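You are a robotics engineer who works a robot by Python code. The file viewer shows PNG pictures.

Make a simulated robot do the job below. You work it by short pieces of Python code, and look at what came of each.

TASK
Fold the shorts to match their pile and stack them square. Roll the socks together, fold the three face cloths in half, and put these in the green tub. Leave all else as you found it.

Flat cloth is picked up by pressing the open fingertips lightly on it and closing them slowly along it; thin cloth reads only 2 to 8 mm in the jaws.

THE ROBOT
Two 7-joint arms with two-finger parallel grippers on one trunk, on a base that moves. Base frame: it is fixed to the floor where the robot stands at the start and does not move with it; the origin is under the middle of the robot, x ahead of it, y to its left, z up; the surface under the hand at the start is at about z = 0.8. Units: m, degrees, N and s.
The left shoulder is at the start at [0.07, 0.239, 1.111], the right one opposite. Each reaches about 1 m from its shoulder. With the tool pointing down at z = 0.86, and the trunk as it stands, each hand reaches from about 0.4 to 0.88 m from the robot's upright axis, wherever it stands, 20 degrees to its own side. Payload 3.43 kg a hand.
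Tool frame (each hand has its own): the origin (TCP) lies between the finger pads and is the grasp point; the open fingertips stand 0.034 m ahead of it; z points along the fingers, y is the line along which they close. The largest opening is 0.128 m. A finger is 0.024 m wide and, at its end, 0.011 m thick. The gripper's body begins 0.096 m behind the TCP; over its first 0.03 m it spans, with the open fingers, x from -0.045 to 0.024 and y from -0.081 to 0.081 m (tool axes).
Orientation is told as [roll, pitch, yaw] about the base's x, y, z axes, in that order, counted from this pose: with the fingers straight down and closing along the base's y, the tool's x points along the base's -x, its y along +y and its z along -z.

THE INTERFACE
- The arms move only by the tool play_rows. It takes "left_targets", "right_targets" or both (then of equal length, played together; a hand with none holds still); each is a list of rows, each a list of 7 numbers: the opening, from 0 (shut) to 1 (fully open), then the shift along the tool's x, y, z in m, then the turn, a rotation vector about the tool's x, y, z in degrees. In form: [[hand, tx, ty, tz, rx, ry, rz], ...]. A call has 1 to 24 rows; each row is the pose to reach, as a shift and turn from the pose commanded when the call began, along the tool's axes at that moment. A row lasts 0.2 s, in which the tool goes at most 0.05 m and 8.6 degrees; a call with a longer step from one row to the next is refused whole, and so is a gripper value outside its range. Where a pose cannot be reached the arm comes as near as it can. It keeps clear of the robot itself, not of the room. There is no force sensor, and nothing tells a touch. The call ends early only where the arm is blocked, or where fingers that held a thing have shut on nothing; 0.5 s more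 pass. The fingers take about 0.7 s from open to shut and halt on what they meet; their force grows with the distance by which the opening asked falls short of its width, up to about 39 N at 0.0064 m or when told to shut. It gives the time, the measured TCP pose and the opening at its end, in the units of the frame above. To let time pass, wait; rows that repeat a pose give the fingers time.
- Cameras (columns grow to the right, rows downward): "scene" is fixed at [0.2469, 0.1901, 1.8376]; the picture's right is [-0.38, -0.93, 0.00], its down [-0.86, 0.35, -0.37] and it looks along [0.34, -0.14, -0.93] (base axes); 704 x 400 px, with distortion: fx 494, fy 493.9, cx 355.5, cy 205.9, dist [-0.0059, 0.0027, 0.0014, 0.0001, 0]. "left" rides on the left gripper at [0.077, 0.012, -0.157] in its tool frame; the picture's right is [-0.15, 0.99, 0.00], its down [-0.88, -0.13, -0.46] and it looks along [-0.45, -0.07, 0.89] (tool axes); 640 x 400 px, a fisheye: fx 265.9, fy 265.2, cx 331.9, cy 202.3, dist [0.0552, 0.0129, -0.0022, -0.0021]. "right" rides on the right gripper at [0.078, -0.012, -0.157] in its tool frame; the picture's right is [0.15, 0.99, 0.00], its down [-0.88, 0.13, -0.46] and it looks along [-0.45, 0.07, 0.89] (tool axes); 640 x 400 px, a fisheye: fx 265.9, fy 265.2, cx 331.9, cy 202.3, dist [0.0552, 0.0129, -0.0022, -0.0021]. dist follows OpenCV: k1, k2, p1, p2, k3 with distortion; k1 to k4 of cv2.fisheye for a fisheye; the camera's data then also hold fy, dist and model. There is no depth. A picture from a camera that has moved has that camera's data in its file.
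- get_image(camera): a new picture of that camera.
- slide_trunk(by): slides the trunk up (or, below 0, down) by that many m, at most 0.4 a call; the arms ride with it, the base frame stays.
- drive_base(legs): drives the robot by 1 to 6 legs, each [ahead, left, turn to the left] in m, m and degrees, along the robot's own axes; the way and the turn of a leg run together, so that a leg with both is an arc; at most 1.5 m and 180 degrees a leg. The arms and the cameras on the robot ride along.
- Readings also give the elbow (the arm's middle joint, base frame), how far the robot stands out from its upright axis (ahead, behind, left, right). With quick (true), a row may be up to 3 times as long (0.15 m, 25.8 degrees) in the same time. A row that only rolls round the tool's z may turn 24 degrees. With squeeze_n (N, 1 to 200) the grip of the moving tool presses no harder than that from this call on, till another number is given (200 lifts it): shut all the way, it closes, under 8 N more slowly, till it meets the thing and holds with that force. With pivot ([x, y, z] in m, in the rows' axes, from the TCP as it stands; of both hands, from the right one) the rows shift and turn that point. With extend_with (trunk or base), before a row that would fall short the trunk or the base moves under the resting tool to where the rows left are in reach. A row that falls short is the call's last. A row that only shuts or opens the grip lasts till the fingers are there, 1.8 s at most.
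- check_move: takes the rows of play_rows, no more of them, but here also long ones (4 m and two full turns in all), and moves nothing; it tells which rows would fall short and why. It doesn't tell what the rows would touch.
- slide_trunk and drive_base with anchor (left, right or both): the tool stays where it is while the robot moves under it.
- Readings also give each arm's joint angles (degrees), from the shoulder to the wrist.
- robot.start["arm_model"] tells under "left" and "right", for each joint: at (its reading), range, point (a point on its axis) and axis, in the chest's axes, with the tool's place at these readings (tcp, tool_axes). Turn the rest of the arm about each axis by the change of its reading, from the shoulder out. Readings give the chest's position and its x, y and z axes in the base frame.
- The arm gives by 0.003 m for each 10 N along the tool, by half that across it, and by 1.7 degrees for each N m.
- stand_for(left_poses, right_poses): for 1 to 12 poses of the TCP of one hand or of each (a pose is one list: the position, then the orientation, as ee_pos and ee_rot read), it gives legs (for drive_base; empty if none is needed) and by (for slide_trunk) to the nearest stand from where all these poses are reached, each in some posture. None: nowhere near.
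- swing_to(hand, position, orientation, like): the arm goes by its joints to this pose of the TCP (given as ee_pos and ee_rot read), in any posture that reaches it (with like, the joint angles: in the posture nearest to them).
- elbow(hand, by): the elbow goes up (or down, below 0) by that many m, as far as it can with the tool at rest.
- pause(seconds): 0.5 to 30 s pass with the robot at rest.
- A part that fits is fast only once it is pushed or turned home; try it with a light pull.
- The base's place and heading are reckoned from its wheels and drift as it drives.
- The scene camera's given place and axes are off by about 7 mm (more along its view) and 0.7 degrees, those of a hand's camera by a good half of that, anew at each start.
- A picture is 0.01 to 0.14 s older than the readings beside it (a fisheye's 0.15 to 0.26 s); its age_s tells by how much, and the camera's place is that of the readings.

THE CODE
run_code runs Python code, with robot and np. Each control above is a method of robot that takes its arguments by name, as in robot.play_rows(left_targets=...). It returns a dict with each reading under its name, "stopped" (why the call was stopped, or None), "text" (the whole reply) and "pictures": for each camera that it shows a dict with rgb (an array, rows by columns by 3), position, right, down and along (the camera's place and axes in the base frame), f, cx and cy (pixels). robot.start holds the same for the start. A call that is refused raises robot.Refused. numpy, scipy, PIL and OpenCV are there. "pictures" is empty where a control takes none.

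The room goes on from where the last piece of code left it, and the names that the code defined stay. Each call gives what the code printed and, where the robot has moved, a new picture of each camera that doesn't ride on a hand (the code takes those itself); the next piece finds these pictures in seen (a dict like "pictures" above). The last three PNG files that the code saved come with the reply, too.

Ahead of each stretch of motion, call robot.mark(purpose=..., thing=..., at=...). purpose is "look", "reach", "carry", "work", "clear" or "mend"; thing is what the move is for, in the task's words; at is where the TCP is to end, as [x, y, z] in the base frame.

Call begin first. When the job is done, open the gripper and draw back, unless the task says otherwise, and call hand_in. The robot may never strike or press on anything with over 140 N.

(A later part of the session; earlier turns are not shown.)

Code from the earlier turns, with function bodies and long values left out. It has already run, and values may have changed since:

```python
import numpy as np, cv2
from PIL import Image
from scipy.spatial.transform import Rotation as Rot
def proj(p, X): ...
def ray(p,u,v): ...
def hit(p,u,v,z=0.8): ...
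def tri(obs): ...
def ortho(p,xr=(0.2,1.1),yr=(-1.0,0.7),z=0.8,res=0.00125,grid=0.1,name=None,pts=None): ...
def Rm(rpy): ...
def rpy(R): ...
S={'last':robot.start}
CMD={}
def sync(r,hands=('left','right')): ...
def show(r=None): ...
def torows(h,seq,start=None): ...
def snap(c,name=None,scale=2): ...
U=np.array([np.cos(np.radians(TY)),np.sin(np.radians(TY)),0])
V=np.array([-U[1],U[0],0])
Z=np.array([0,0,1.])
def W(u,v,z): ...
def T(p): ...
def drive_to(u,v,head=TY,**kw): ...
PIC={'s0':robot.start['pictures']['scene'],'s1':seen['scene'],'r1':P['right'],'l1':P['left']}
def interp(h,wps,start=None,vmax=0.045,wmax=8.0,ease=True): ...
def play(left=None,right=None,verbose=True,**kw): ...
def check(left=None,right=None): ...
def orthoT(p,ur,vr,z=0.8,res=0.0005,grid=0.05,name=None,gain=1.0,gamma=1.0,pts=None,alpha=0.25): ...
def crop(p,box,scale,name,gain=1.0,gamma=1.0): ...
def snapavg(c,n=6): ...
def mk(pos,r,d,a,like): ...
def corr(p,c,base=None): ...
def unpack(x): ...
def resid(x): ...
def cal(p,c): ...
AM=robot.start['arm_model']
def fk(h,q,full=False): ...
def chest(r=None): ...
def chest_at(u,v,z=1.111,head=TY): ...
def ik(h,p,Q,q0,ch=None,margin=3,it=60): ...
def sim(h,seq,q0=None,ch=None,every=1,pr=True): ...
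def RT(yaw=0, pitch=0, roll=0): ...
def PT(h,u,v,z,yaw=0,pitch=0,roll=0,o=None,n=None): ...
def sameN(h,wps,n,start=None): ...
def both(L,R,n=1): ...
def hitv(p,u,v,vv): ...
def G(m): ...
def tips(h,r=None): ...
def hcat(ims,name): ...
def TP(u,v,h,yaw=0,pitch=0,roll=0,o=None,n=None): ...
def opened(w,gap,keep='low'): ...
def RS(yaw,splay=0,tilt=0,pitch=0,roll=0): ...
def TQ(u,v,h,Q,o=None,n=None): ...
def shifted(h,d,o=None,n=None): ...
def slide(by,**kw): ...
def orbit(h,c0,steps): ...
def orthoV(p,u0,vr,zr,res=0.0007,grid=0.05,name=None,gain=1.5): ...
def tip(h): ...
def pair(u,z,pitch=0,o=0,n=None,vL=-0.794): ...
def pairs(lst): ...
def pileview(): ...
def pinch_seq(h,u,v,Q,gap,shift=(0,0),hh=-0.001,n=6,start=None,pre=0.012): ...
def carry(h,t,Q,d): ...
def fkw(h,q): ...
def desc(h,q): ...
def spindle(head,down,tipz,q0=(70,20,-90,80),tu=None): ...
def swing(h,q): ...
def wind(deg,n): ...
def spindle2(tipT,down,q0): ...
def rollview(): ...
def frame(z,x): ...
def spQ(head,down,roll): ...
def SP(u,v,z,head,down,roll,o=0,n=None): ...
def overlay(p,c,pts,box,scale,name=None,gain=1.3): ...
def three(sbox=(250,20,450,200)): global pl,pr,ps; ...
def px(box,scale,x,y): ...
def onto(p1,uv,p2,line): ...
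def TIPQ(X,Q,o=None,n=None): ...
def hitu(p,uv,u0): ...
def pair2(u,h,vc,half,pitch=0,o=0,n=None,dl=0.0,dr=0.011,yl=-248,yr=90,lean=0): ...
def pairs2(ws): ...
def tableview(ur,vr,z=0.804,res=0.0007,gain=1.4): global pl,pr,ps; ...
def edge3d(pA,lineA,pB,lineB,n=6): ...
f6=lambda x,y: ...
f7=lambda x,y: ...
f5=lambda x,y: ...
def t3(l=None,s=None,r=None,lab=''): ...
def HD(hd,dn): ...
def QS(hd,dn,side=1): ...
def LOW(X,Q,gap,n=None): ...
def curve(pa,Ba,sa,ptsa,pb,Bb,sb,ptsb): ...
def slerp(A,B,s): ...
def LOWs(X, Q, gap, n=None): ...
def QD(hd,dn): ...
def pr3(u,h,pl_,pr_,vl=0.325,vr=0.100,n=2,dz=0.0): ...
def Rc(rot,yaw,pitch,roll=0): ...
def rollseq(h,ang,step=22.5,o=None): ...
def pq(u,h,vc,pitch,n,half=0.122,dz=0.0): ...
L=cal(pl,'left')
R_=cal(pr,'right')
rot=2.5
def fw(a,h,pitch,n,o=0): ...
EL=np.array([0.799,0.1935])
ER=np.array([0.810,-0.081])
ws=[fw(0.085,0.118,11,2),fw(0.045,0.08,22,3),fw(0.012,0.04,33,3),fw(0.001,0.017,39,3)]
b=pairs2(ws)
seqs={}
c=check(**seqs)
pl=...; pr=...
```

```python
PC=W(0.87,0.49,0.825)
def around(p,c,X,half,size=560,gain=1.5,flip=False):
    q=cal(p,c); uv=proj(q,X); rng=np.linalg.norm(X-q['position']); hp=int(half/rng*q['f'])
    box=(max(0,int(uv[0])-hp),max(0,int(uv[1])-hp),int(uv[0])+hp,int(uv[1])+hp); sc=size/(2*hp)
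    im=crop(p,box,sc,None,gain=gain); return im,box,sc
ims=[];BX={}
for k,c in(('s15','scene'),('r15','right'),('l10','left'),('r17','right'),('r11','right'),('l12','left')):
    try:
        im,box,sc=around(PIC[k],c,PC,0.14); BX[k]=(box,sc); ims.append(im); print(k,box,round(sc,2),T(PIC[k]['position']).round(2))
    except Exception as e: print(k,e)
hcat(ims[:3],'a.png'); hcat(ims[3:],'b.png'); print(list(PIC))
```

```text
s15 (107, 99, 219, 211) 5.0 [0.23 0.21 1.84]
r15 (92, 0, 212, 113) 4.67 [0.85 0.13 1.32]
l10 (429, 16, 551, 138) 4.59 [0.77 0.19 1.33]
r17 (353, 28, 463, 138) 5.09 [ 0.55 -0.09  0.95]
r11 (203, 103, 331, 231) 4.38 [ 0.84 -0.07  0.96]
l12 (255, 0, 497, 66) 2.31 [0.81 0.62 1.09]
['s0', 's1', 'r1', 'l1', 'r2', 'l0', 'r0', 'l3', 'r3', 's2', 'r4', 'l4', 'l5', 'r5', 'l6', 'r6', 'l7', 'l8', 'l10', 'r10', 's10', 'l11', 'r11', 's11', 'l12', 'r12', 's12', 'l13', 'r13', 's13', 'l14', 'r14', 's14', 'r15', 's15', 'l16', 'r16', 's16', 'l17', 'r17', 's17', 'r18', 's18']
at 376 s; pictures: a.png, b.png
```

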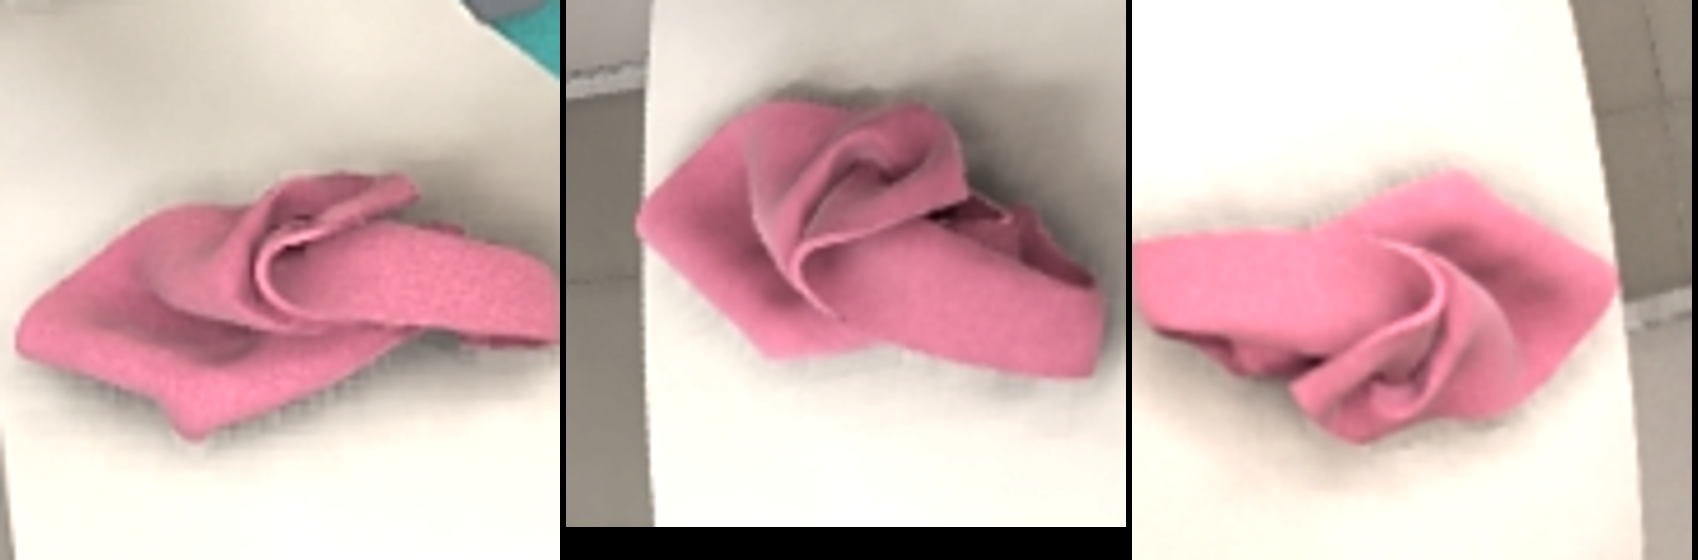

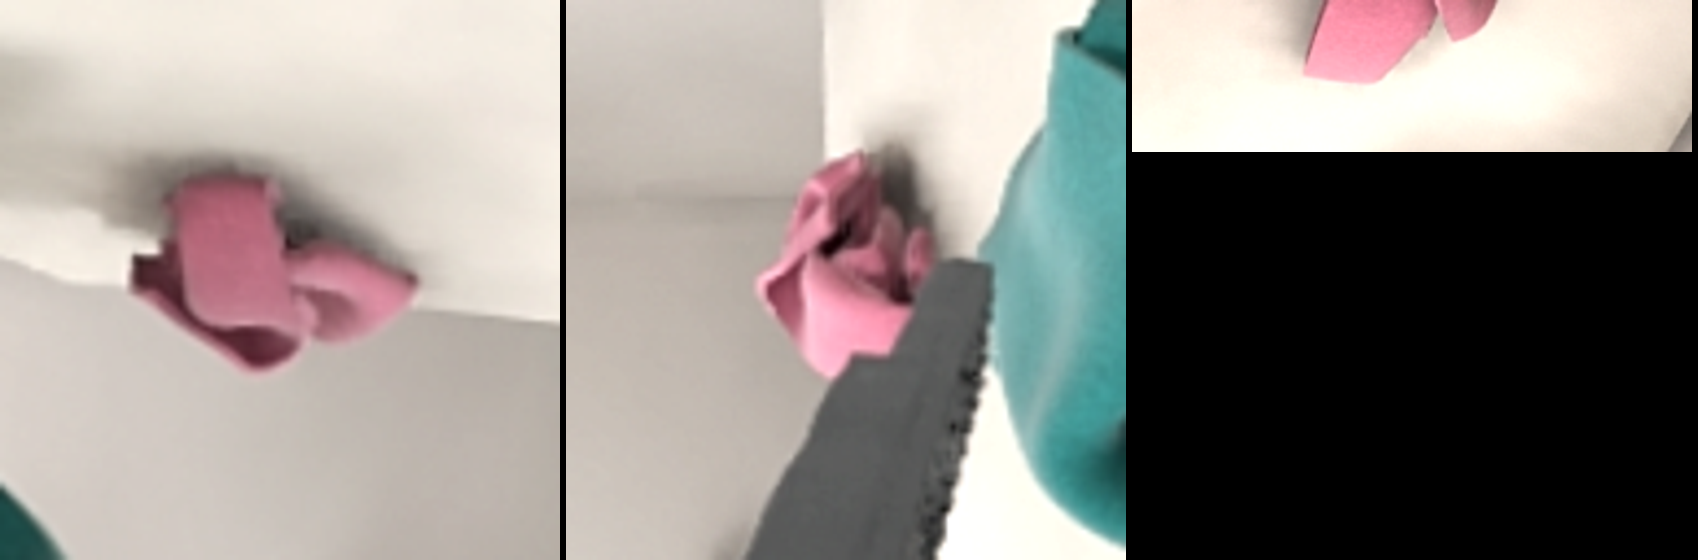

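```python
def ob(k,c,x,y): return (cal(PIC[k],c),*px(BX[k][0],BX[k][1],x,y))
X,e=tri([ob('s15','scene',417,197),ob('r15','right',402,197),ob('l10','left',158,385),ob('r17','right',132,290)]); print(T(X).round(4),np.round(e,4))
def QU(hd,dn): return frame(HD(hd,dn),Z)   # camera on top
Lw=[TP(0.80,0.27,0.13,-82,22,o=G(0.03)),TP(0.895,0.43,0.125,-65,0,o=G(0.04))]
Rw=[TQ(0.78,0.0,0.12,slerp(CMD['right'][1],QU(78,32),0.4),G(0.03)),TQ(0.83,0.15,0.16,QU(78,32),G(0.034))]
b=both(Lw,Rw,10); print(len(b['left'])); sim('right',b['right'],every=4); sim('left',b['left'],every=6)
c=check(**b)
if 'every row' in c['text']:
    robot.mark(purpose='reach',thing='pink face cloth',at=[float(x) for x in Lw[-1][0]])
    r=play(**b)
    pl=snapavg('left',5); pr=snapavg('right',5); ps=snapavg('scene',3)
    PIC['l20']=pl; PIC['r20']=pr
    crop(pl,(200,10,460,230),5,'left.png',gain=1.4)
    im,box,sc=around(pr,'right',W(0.89,0.45,0.83),0.10,size=1000,gain=1.5); BX['r20']=(box,sc); Image.fromarray(im).save('right.png'); print(box,sc)
```

```text
[0.8913 0.4146 0.8452] [0.008  0.0051 0.0042 0.0098]
10
right 0 [ 0.765 -0.052  0.906] [  77.   38. -101.  124. -146.   75.    5.] err 0.0 0.0 elb [ 0.59 -0.41  1.16]
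right 4 [0.775 0.009 0.955] [  73.   40.  -85.  117. -124.   57.   -3.] err 0.0 0.0 elb [ 0.57 -0.42  1.15]
right 8 [0.814 0.099 0.975] [ 68.  33. -78. 100. -96.  41. -20.] err 0.0 0.0 elb [ 0.59 -0.37  1.11]
right 9 [0.824 0.122 0.98 ] [ 66.  30. -76.  95. -88.  39. -27.] err 0.0 0.0 elb [ 0.59 -0.36  1.1 ]
left 0 [0.765 0.203 0.91 ] [  85.   34. -109.  123.   39.  -80.   14.] err 0.0 0.0 elb [0.61 0.52 1.21]
left 6 [0.843 0.352 0.962] [ 87.  45. -94.  96.  78. -78. -20.] err 0.0 0.0 elb [0.57 0.59 1.23]
left 9 [0.895 0.43  0.961] [ 88.  41. -96.  70.  91. -83. -36.] err 0.0 0.0 elb [0.59 0.56 1.24]
every row is in reach
t 379.9 stopped: None base [0.1714, 0.06, -5.1] chest z 1.2465
  left [0.9306, 0.3478, 0.9599] [-0.1, -0.2, -70.4] open 0.041 q [101.1, 38.3, -120.2, 71.1, 106.5, -71.0, -37.2] elb [0.638, 0.498, 1.299]
  right [0.833, 0.0463, 0.9795] [0.2, 58.1, -107.3] open 0.0331 q [67.1, 30.6, -77.3, 95.9, -88.0, 37.2, -25.8] elb [0.559, -0.411, 1.104]
(281, 38, 383, 140) 9.803921568627452
at 380 s; pictures: scene, left.png, right.png
```

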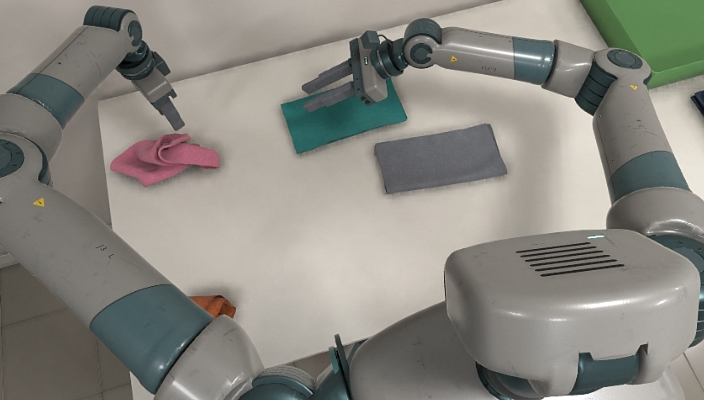

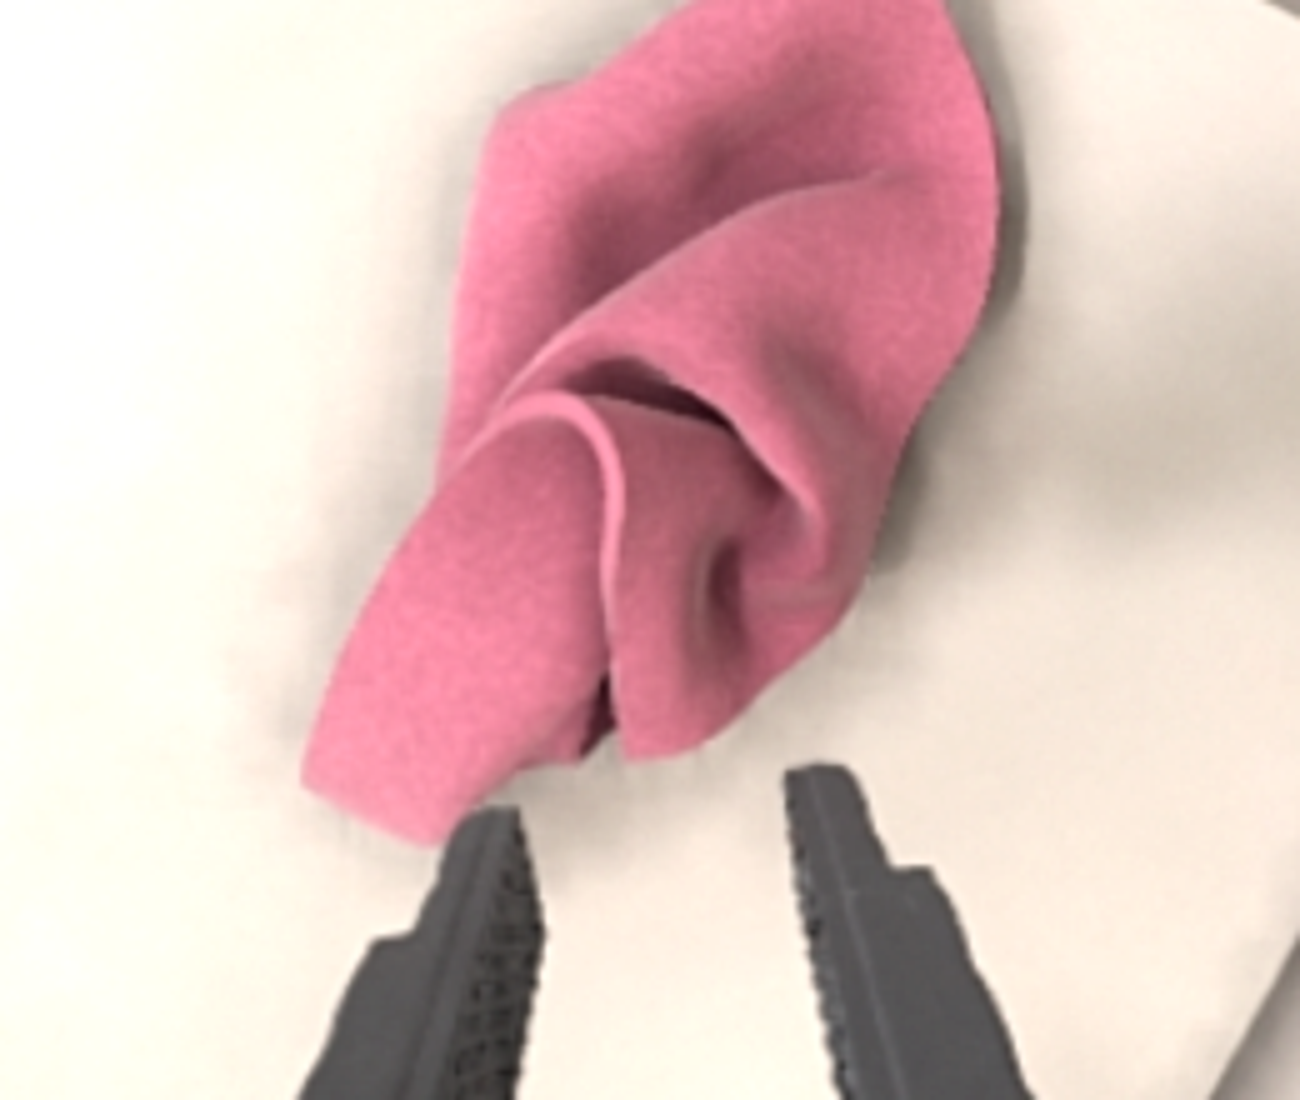

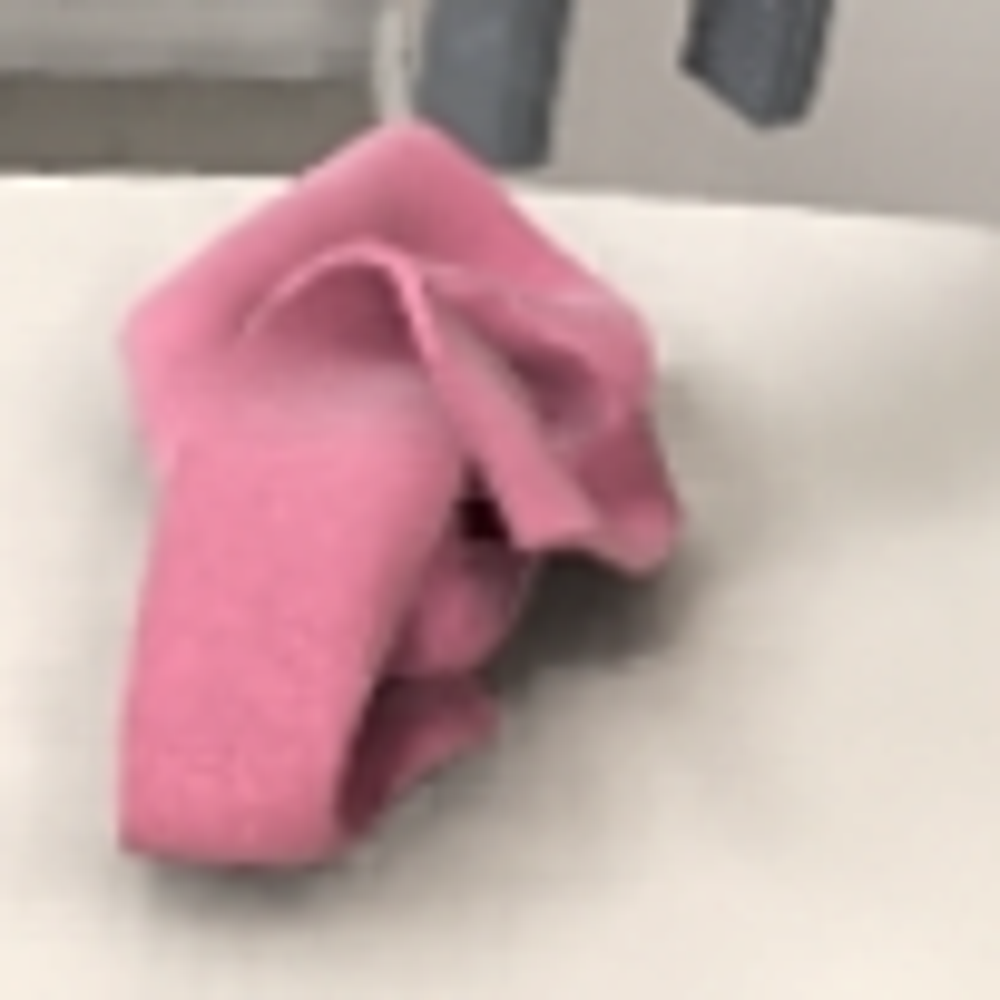

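```python
L=cal(pl,'left');R_=cal(pr,'right');Sc=cal(PIC['s15'],'scene')
BL=(200,10); BR=BX['r20'][0]; BS=BX['s15'][0]; sl_,sr_,ss_=5,BX['r20'][1],5
Kp=t3((622,760),(417,197),(520,548),'corner'); t3((622,760),None,(520,548),'l+r'); t3((622,760),(417,197),None,'l+s')
print('rim'); e1=curve(L,BL,5,[(616,700),(610,630),(606,560),(615,490),(600,425),(555,400)],R_,BR,sr_,[(520,548),(490,480),(455,410),(428,345),(410,275),(370,248),(320,262)])
print('other'); e2=curve(R_,BR,sr_,[(560,545),(595,540),(640,575),(680,525)],L,BL,5,[(622,760),(680,753),(720,733),(770,683),(830,635),(862,585),(880,520)])
print('other vs scene'); e3=curve(L,BL,5,[(680,753),(720,733),(770,683),(830,635),(862,585)],Sc,BS,5,[(417,197),(405,176),(380,175),(335,171),(285,183),(255,203)])
crop(pl,(290,90,390,180),10,'left.png',gain=1.6); crop(pr,(315,60,360,110),20,'right.png',gain=1.8)
```

```text
corner [0.885  0.4164 0.8463] [0.0027 0.0031 0.0008]
l+r [0.8854 0.4141 0.847 ] [0.0007 0.0007]
l+s [0.8842 0.4168 0.8488] [0.0027 0.0027]
rim
(616, 700) [0.8811 0.4278 0.8506] 0.0
(610, 630) [0.8758 0.4434 0.8561] 0.0
(606, 560) [0.8713 0.4583 0.8628] 0.0
(615, 490) [0.8694 0.4726 0.8675] 0.0
(600, 425) [0.8634 0.4836 0.8667] 0.0
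(555, 400) [0.854  0.4856 0.8625] 0.0001
other
(560, 545) [0.8924 0.4165 0.8461] 0.0
(595, 540) [0.8995 0.42   0.8449] 0.0
(640, 575) [0.9126 0.4316 0.8285] 0.0
(680, 525) [0.9236 0.4491 0.828 ] 0.0
other vs scene
(680, 753) [0.8963 0.421  0.8484] 0.0018
(720, 733) [0.9048 0.4238 0.8357] 0.0017
(770, 683) [0.9174 0.4295 0.8066] 0.0
(830, 635) [0.9272 0.4456 0.8092] 0.0001
(862, 585) [0.9292 0.4606 0.8165] 0.0
at 380 s; pictures: left.png, right.png
```

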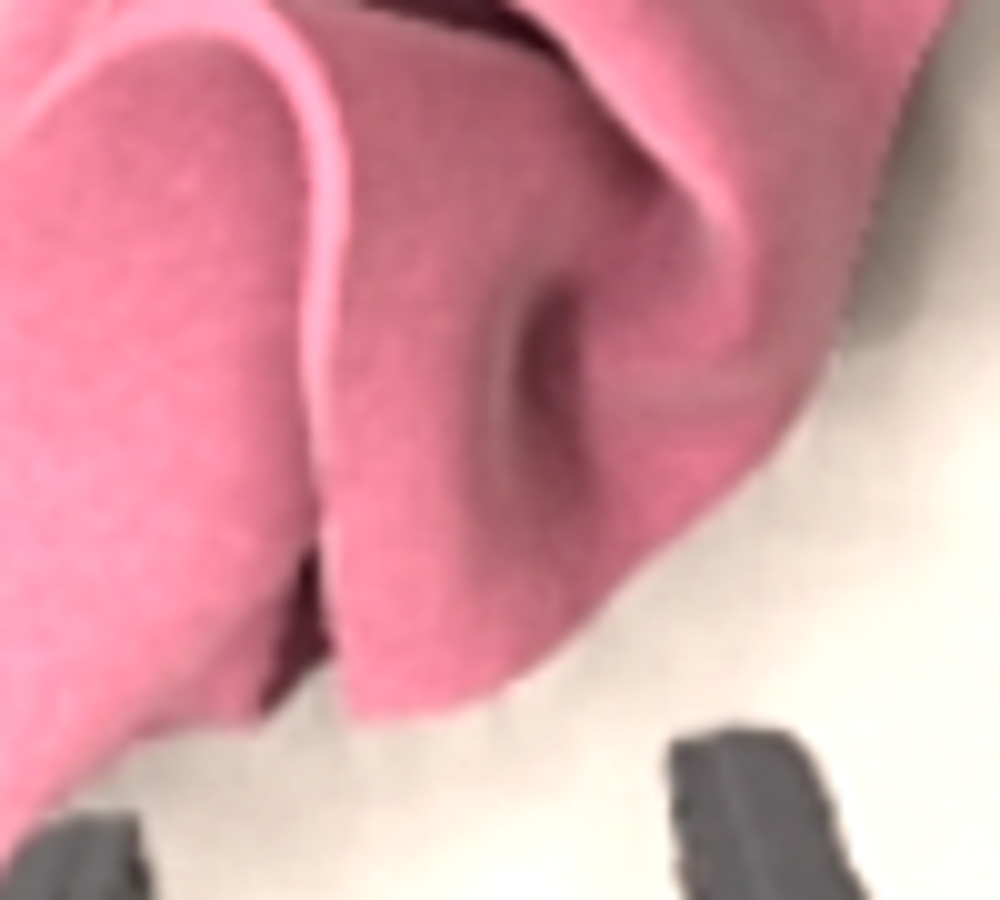

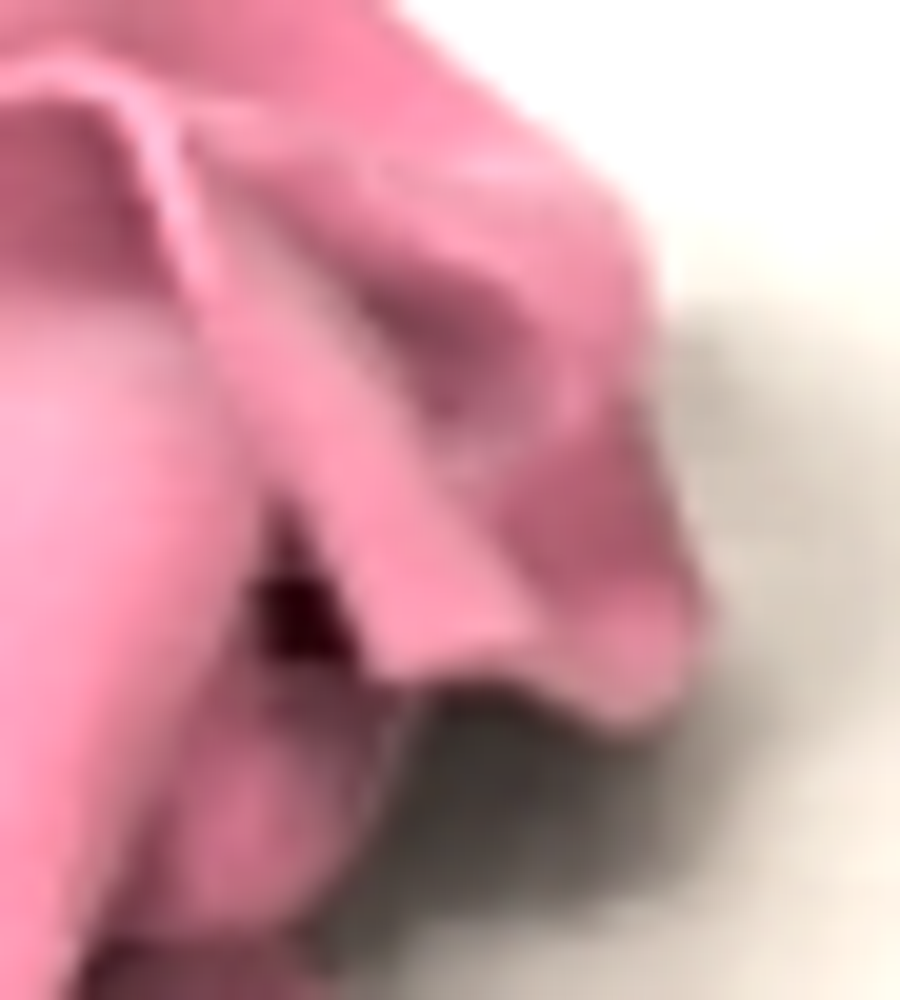

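```python
Kp=W(0.885,0.4155,0.847)
Qp=QS(94,17); Qp=Rot.from_rotvec(Qp[:,2]*np.radians(24)).as_matrix()@Qp; print(T(Qp[:,0]).round(2))
hv=HD(100,0); tgtp=Kp+0.027*HD(108,0)+0.0125*HD(18,0)-0.003*Z; print(T(tgtp))
robot.mark(purpose='reach',thing='pink face cloth',at=[float(x) for x in TIPQ(tgtp,Qp)[0]])
ch=chest_at(0.165,0.215,1.2465)
q,e,a=ik('right',*TIPQ(tgtp,Qp)[:2],S['last']['right_joint angles'],ch); print(q.round(0),e,a)
r=drive_to(0.165,0.215); show(r)
s=sameN('right',[TIPQ(tgtp-0.075*hv+0.025*Z,Qp,G(0.036))],12); s+=interp('right',[TIPQ(tgtp-0.052*hv+0.003*Z,Qp,G(0.036),2)],start=s[-1])
sim('right',s,every=4); c=check(right=s)
if 'every row' in c['text']:
    r=play(right=s)
    pl=snapavg('left',4); pr=snapavg('right',4); ps=snapavg('scene',3)
    overlay(pr,'right',tips('right'),(240,70,440,230),5,'right.png',gain=1.6)
    im,box,sc=around(pl,'left',Kp,0.07,size=800); Image.fromarray(im).save('left.png'); BL=box; sl_=sc; print(box,sc)
```

```text
[ 0.92 -0.05 -0.39]
[0.88854475 0.44504124 0.844     ]
[ 63. -14. -71.   5. -37.  68.   5.] 0.007756560798600897 0.30711344918816474
t 382.0 stopped: None base [0.1881, 0.1959, -5.5] chest z 1.2465
  left [0.9452, 0.4863, 0.96] [-0.1, -0.2, -70.5] open 0.041 q [101.1, 38.3, -120.2, 71.1, 106.5, -71.0, -37.2] elb [0.653, 0.638, 1.299]
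  right [0.8471, 0.185, 0.9796] [0.2, 58.1, -107.4] open 0.0331 q [67.1, 30.6, -77.3, 95.9, -88.0, 37.2, -25.8] elb [0.572, -0.272, 1.104]
right 0 [0.832 0.267 0.972] [ 66.  29. -76.  92. -84.  39. -24.] err 0.0 0.0 elb [ 0.6  -0.21  1.1 ]
right 4 [0.854 0.289 0.944] [ 64.  22. -73.  77. -70.  46. -12.] err 0.0 0.0 elb [ 0.61 -0.16  1.07]
right 8 [0.876 0.311 0.915] [ 62.  14. -71.  60. -58.  53.   0.] err 0.0 0.0 elb [ 0.62 -0.1   1.06]
right 12 [0.898 0.333 0.886] [ 61.   5. -69.  38. -46.  61.  13.] err 0.0 0.0 elb [ 0.62 -0.03  1.05]
right 15 [0.9   0.361 0.857] [ 62.  -5. -71.  19. -40.  66.   9.] err 0.0 0.0 elb [0.62 0.04 1.05]
every row is in reach
t 385.8 stopped: None base [0.1881, 0.1959, -5.5] chest z 1.2465
  left [0.9453, 0.4865, 0.9599] [-0.1, -0.2, -70.5] open 0.041 q [101.2, 38.3, -120.2, 71.3, 106.5, -71.0, -37.1] elb [0.653, 0.638, 1.299]
  right [0.9313, 0.2791, 0.8552] [-71.5, -22.8, 171.3] open 0.0364 q [60.9, -3.4, -67.8, 22.5, -43.6, 65.0, 11.0] elb [0.617, -0.029, 1.05]
(243, 205, 345, 307) 7.8431372549019605
at 386 s; pictures: scene, right.png, left.png
```

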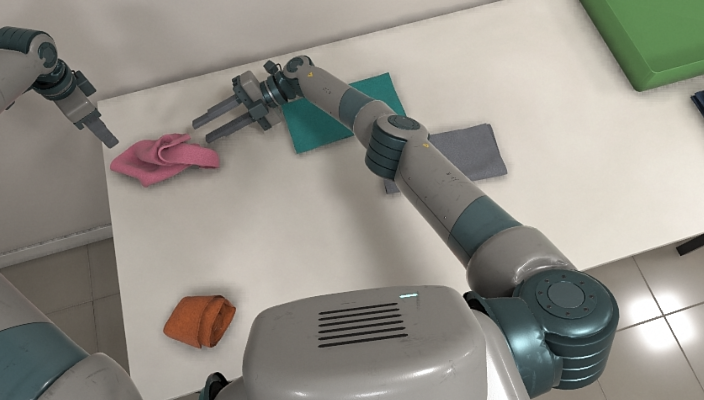

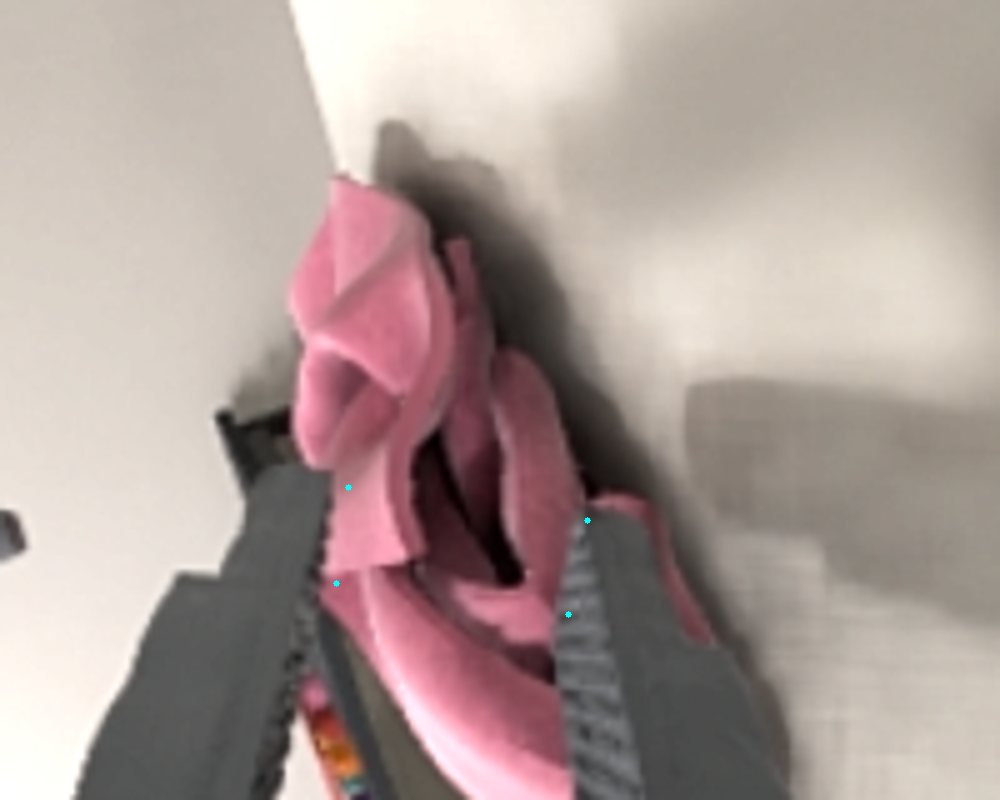

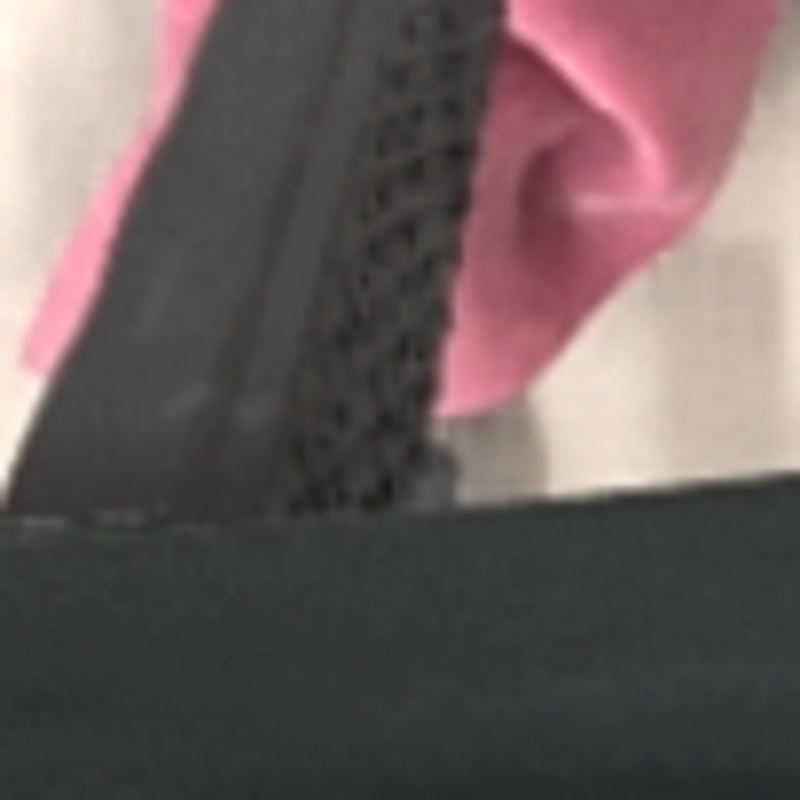

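```python
R2=cal(pr,'right'); Sc=cal(ps,'scene')
print('predicted px',((proj(R2,Kp)+0.5-np.array([240,70]))*5).round())
X,e=tri([(R2,*px((240,70),5,417,557)),(cal(PIC['s15'],'scene'),*px(BX['s15'][0],5,417,197))]); print(T(X).round(4),e)
X2,e=tri([(R2,*px((240,70),5,417,557)),(cal(PIC['l20'],'left'),*px((200,10),5,622,760))]); print(T(X2).round(4),e)
Qp2=QS(86,17); Qp2=Rot.from_rotvec(Qp2[:,2]*np.radians(20)).as_matrix()@Qp2
pts=[tgtp+Qp2[:,1]*s_*0.018+Qp2[:,0]*x for s_ in(-1,1) for x in(-0.01,0.01)]
a=overlay(pr,'right',pts+[Kp],(280,100,380,220),8,None,gain=1.6); b_=overlay(ps,'scene',pts+tips('right'),(150,110,230,175),12,None,gain=1.5); hcat([a,b_],'a.png')
q,e,a=ik('right',*TIPQ(tgtp,Qp2)[:2],S['last']['right_joint angles']); print(q.round(0),e,a)
```

```text
predicted px [437. 589.]
[0.8869 0.4208 0.846 ] [0.0028987809825299356, 0.002898780982530022]
[0.8886 0.4159 0.8487] [0.002937824070025859, 0.0029378240700258765]
[ 57.   0. -72.  41. -45.  45.  17.] 1.1443916996305594e-16 2.3072137351212392e-14
at 386 s; pictures: a.png
```

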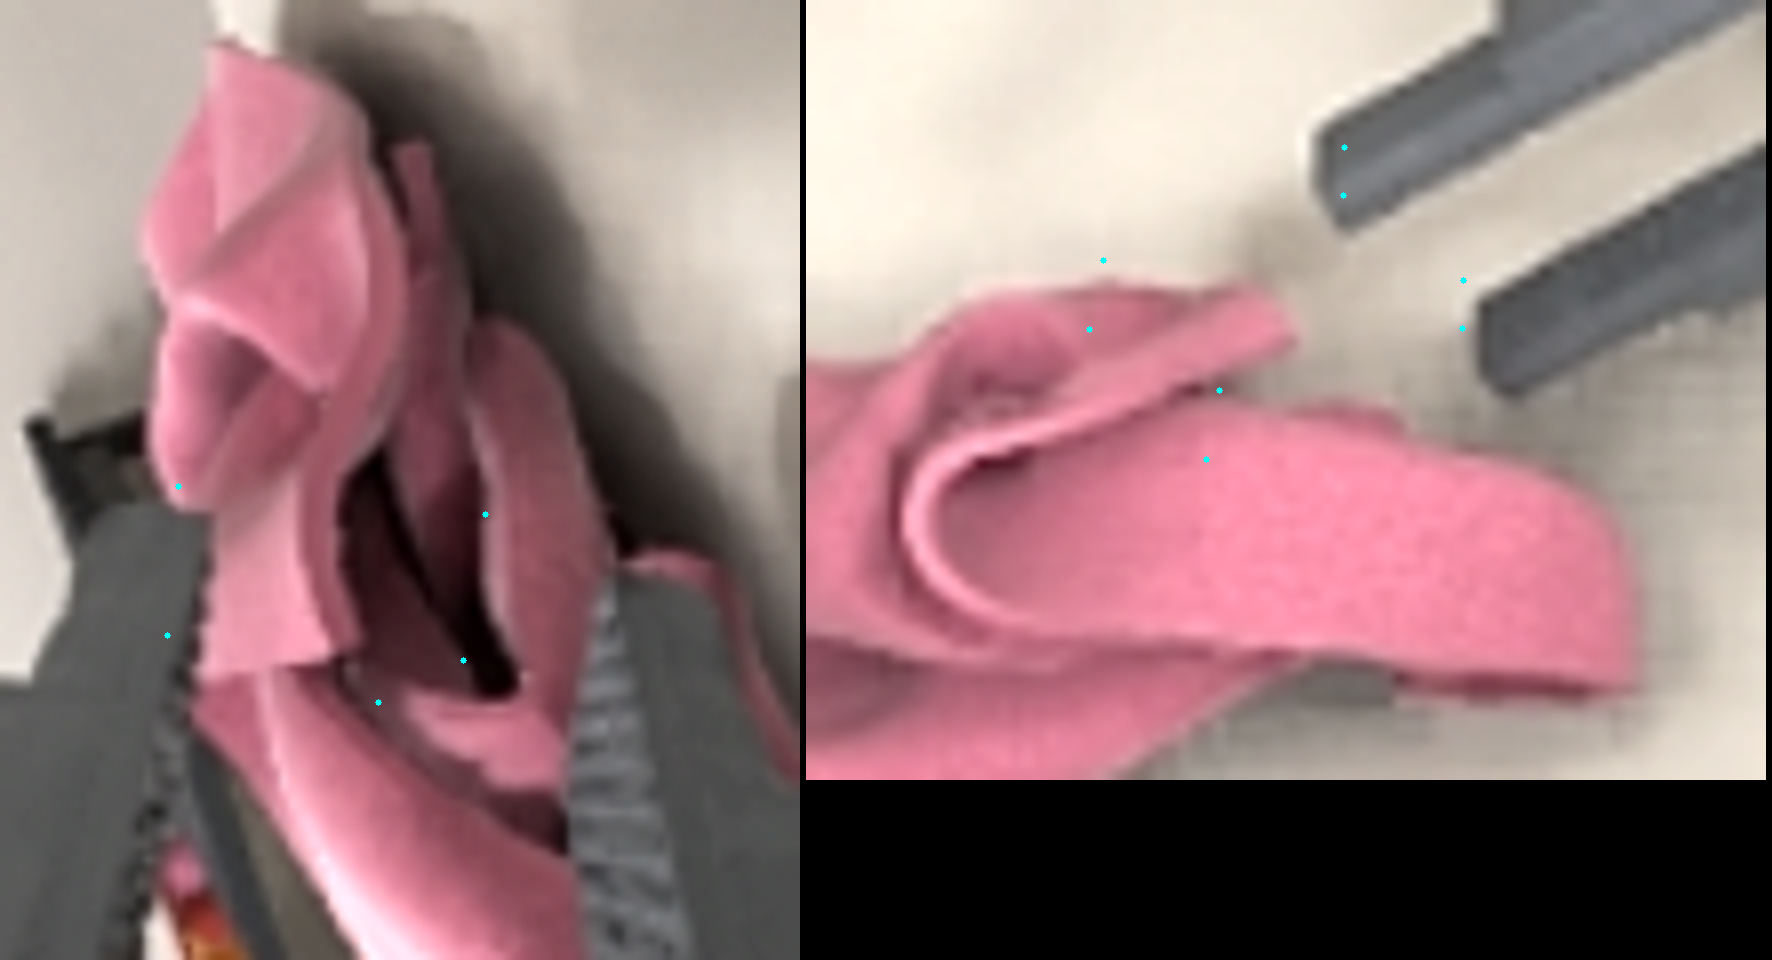

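```python
tg=tgtp+0.003*U+0.003*V+0.002*Z
s=interp('right',[TIPQ(tg-0.034*hv-0.001*Z,Qp2,G(0.029),3),TIPQ(tg,Qp2,G(0.029),4)])
c=check(right=s)
if 'every row' in c['text']:
    robot.mark(purpose='reach',thing='pink face cloth',at=[float(x) for x in s[-1][0]])
    r=play(right=s)
    pr=snapavg('right',3); ps=snapavg('scene',3)
    a=overlay(pr,'right',tips('right'),(265,95,395,225),7,None,gain=1.6); b_=overlay(ps,'scene',tips('right'),(150,110,230,175),11,None,gain=1.5); hcat([a,b_],'a.png')
```

```text
every row is in reach
t 388.1 stopped: None base [0.1881, 0.1959, -5.5] chest z 1.2465
  left [0.9454, 0.487, 0.9598] [-0.1, -0.2, -70.5] open 0.041 q [101.2, 38.3, -120.2, 71.2, 106.5, -71.0, -37.1] elb [0.653, 0.638, 1.299]
  right [0.9238, 0.3341, 0.8554] [-71.9, -19.0, 164.7] open 0.0284 q [56.8, -0.1, -70.3, 41.8, -47.5, 44.6, 18.5] elb [0.601, -0.052, 1.021]
at 389 s; pictures: scene, a.png
```

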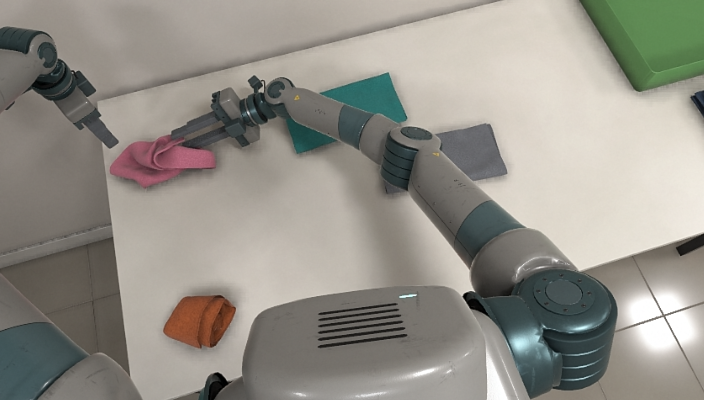

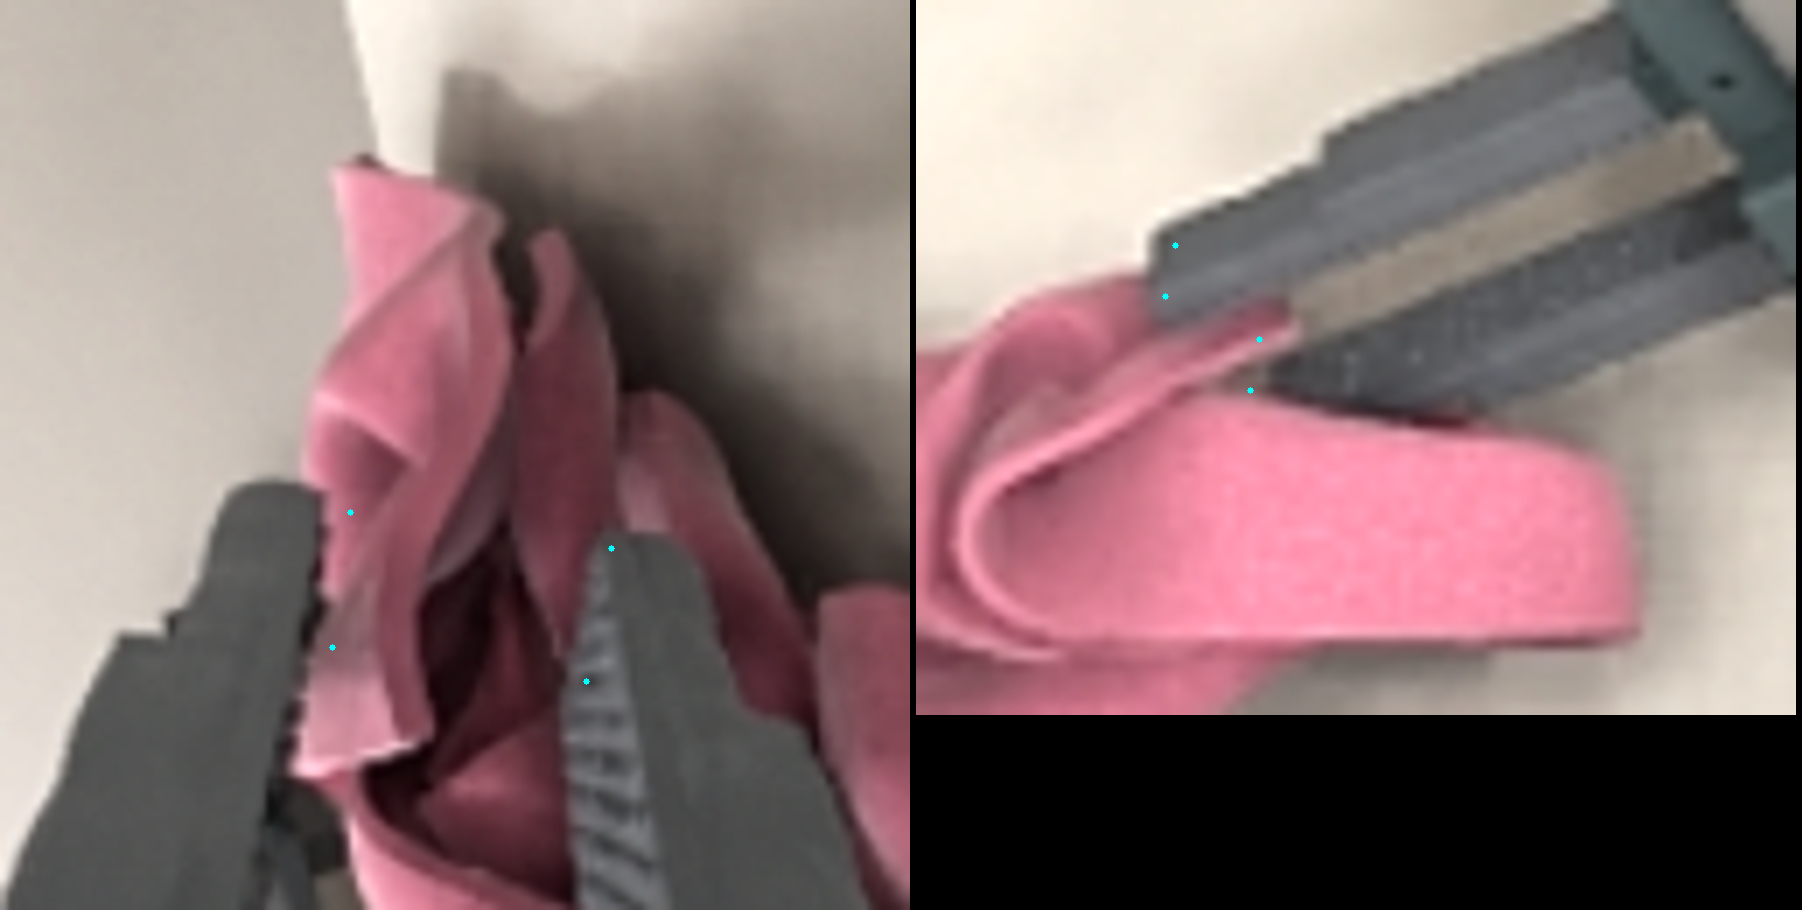

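```python
yup=Qp2[:,1]*np.sign(Qp2[2,1])
tg2=tg+0.005*yup; tg3=tg2+0.016*HD(104,0)+0.003*Z
s=interp('right',[TIPQ(tg2,Qp2,G(0.022),2),TIPQ(tg3,Qp2,G(0.022),2)])
c=check(right=s)
if 'every row' in c['text']:
    r=play(right=s)
    pr=snapavg('right',3); ps=snapavg('scene',3)
    a=overlay(pr,'right',tips('right'),(265,95,395,225),7,None,gain=1.6); b_=overlay(ps,'scene',tips('right'),(150,110,230,175),11,None,gain=1.5); hcat([a,b_],'a.png')
```

```text
every row is in reach
t 390.8 stopped: None base [0.1881, 0.1959, -5.5] chest z 1.2464
  left [0.9453, 0.4872, 0.9597] [-0.1, -0.2, -70.5] open 0.041 q [101.2, 38.3, -120.2, 71.2, 106.5, -71.0, -37.1] elb [0.653, 0.638, 1.299]
  right [0.9229, 0.3513, 0.8641] [-71.9, -19.1, 164.7] open 0.0202 q [57.5, -1.3, -71.0, 42.0, -47.9, 43.4, 20.1] elb [0.604, -0.043, 1.026]
at 391 s; pictures: scene, a.png
```

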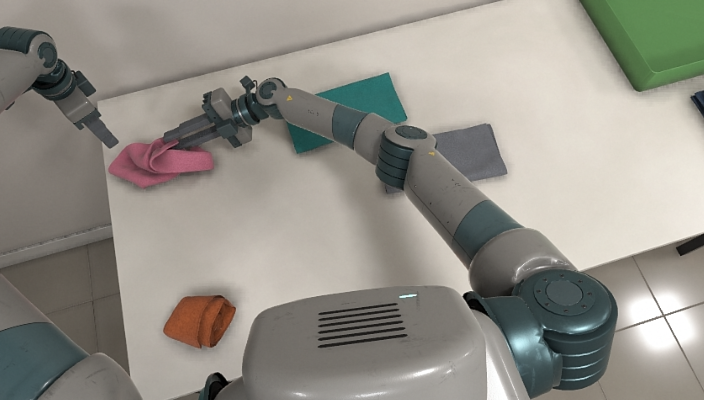

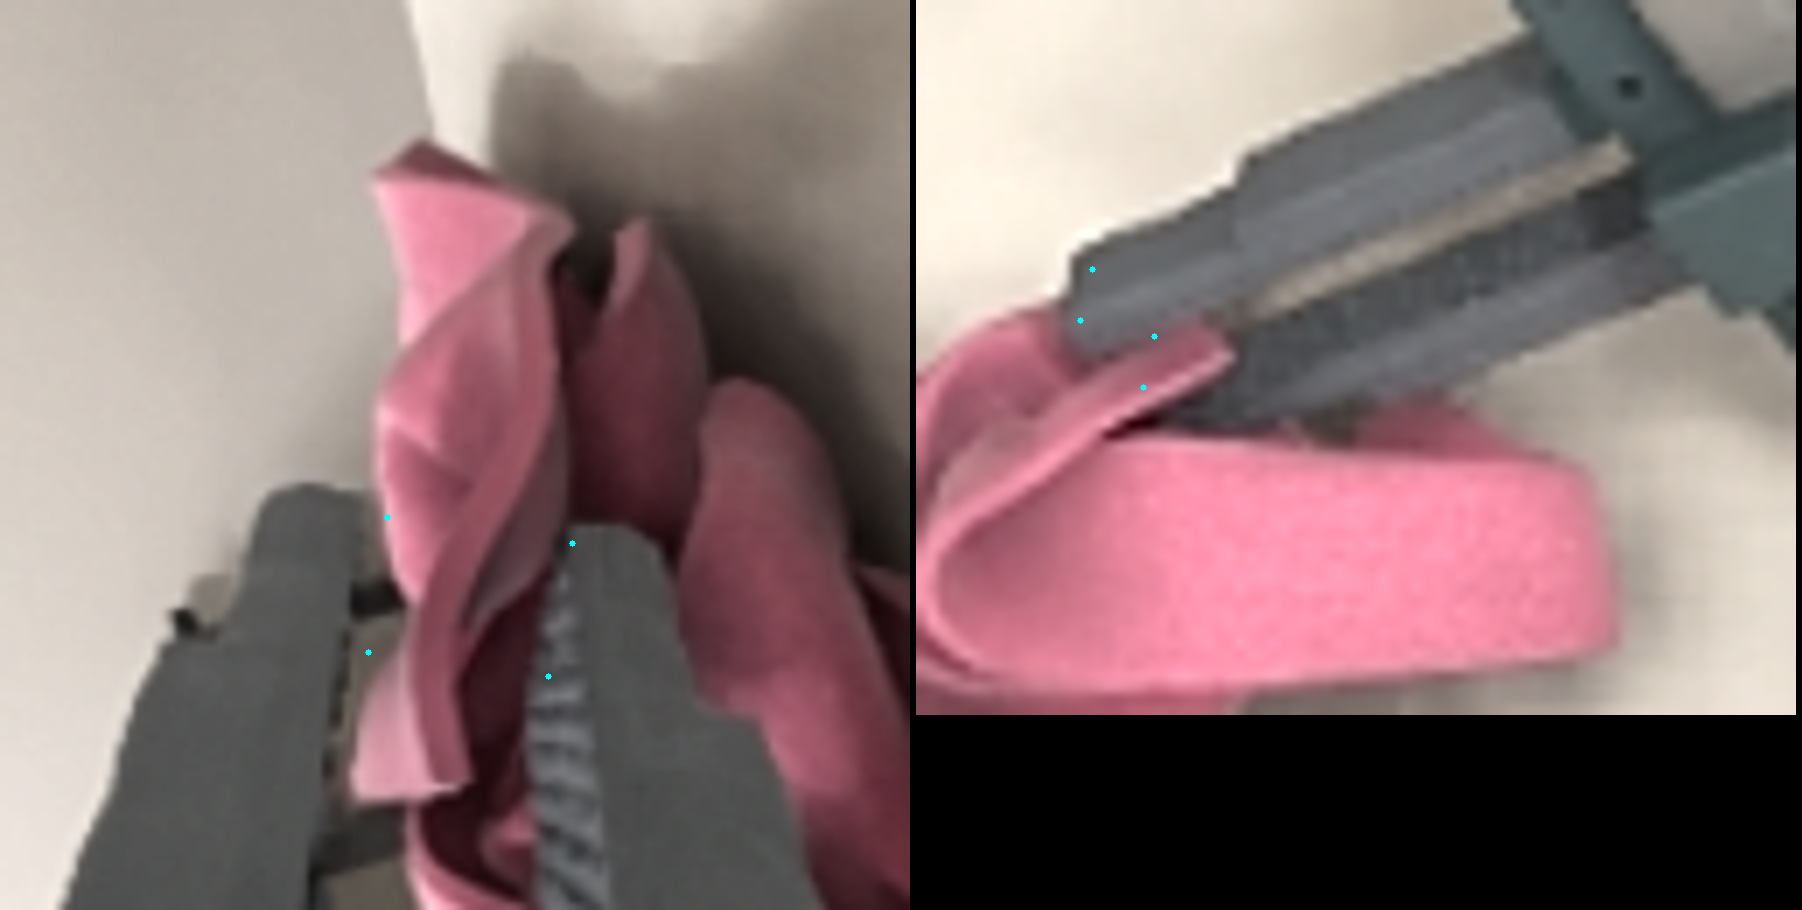

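```python
robot.mark(purpose='reach',thing='pink face cloth',at=[float(x) for x in CMD['right'][0]])
s=interp('right',[TIPQ(tg3+0.001*yup,Qp2,0,3)]); s+=[s[-1]]
r=play(right=s)
print(np.array(AM['right']['range']).round(0).tolist())
def Rh(hd,tilt):
    # fingers lean towards heading hd by tilt from the vertical, camera underneath
    return frame(HD(hd,90-tilt),-HD(hd,0) if tilt<45 else -Z)
Qh=Rh(-25,42)
Rw=[TIPQ(W(0.885,0.455,0.90),Qp2,0,3),TIPQ(W(0.865,0.40,1.02),slerp(Qp2,Qh,0.35),0,6),TIPQ(W(0.835,0.30,1.17),slerp(Qp2,Qh,0.75),0,6),TIPQ(W(0.82,0.22,1.235),Qh,0,4)]
sr=interp('right',Rw); print(len(sr)); sim('right',sr,every=3)
Lw=[TP(0.78,0.60,0.20,-65,8,-15,G(0.04)),TQ(0.69,0.50,0.21,QD(-58,35),G(0.036)),TQ(0.70,0.39,0.205,QD(-55,12),G(0.036))]
sl=sameN('left',Lw,len(sr)); sim('left',sl,every=4); c=check(left=sl,right=sr)
```

```text
t 392.1 stopped: None base [0.1881, 0.1959, -5.5] chest z 1.2464
  left [0.9453, 0.487, 0.9597] [-0.1, -0.2, -70.5] open 0.041 q [101.2, 38.3, -120.2, 71.2, 106.5, -71.0, -37.1] elb [0.653, 0.638, 1.299]
  right [0.9241, 0.3511, 0.8646] [-71.7, -19.2, 164.7] open 0.0029 q [57.7, -1.5, -71.0, 41.5, -47.9, 43.7, 20.2] elb [0.604, -0.041, 1.027]
[[-66.0, 170.0], [-23.0, 147.0], [-147.0, 147.0], [2.0, 144.0], [-164.0, 164.0], [-115.0, 115.0], [-172.0, 172.0]]
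23
right 0 [0.886 0.429 0.88 ] [ 59.  -0. -72.  44. -47.  43.  22.] err 0.0 0.0 elb [0.61 0.   1.03]
right 3 [0.877 0.416 0.927] [ 60.   8. -77.  63. -50.  28.  39.] err 0.0 0.0 elb [ 0.62 -0.06  1.04]
right 6 [0.859 0.396 0.977] [  75.   15. -103.   87.  -40.  -13.   65.] err 0.0 0.0 elb [ 0.64 -0.11  1.13]
right 9 [0.842 0.376 1.027] [ 75.  17. -98. 104. -10. -42.  49.] err 0.0 0.0 elb [ 0.64 -0.12  1.13]
right 12 [0.828 0.347 1.087] [ 71.  14. -85. 114.   2. -72.  49.] err 0.0 0.0 elb [ 0.64 -0.1   1.11]
right 15 [0.814 0.318 1.146] [ 87.   9. -89. 116.  20. -95.  73.] err 0.0 0.0 elb [ 0.67 -0.06  1.23]
right 18 [0.804 0.285 1.201] [ 119.    3. -107.  111.   57.  -88.  107.] err 0.0 0.0 elb [ 0.62 -0.02  1.44]
right 21 [0.801 0.244 1.245] [ 127.    3. -108.  101.   81.  -87.  112.] err 0.0 0.0 elb [ 0.59 -0.02  1.5 ]
right 22 [0.799 0.23  1.26 ] [ 130.    4. -108.   97.   89.  -88.  113.] err 0.0 0.0 elb [ 0.58 -0.02  1.51]
left 0 [0.879 0.576 0.971] [  95.   44. -105.   76.   98.  -77.  -35.] err 0.0 0.0 elb [0.57 0.73 1.27]
left 4 [0.808 0.598 1.014] [ 91.  60. -91.  94.  96. -78. -32.] err 0.0 0.0 elb [0.49 0.81 1.25]
left 8 [0.754 0.59  1.034] [ 85.  71. -83. 107. 100. -70. -31.] err 0.0 0.0 elb [0.41 0.85 1.23]
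left 12 [0.714 0.557 1.033] [ 73.  80. -76. 117. 104. -52. -30.] err 0.0 0.0 elb [0.35 0.87 1.22]
left 16 [0.675 0.524 1.032] [ 61.  87. -74. 126. 110. -30. -36.] err 0.0 0.0 elb [0.3  0.88 1.23]
left 20 [0.679 0.452 1.02 ] [ 48.  81. -72. 130. 105.  -8. -37.] err 0.0 0.0 elb [0.33 0.87 1.19]
left 22 [0.681 0.417 1.014] [ 50.  76. -80. 131. 101.   4. -36.] err 0.0 0.0 elb [0.35 0.86 1.17]
every row is in reach
at 392 s; pictures: scene
```

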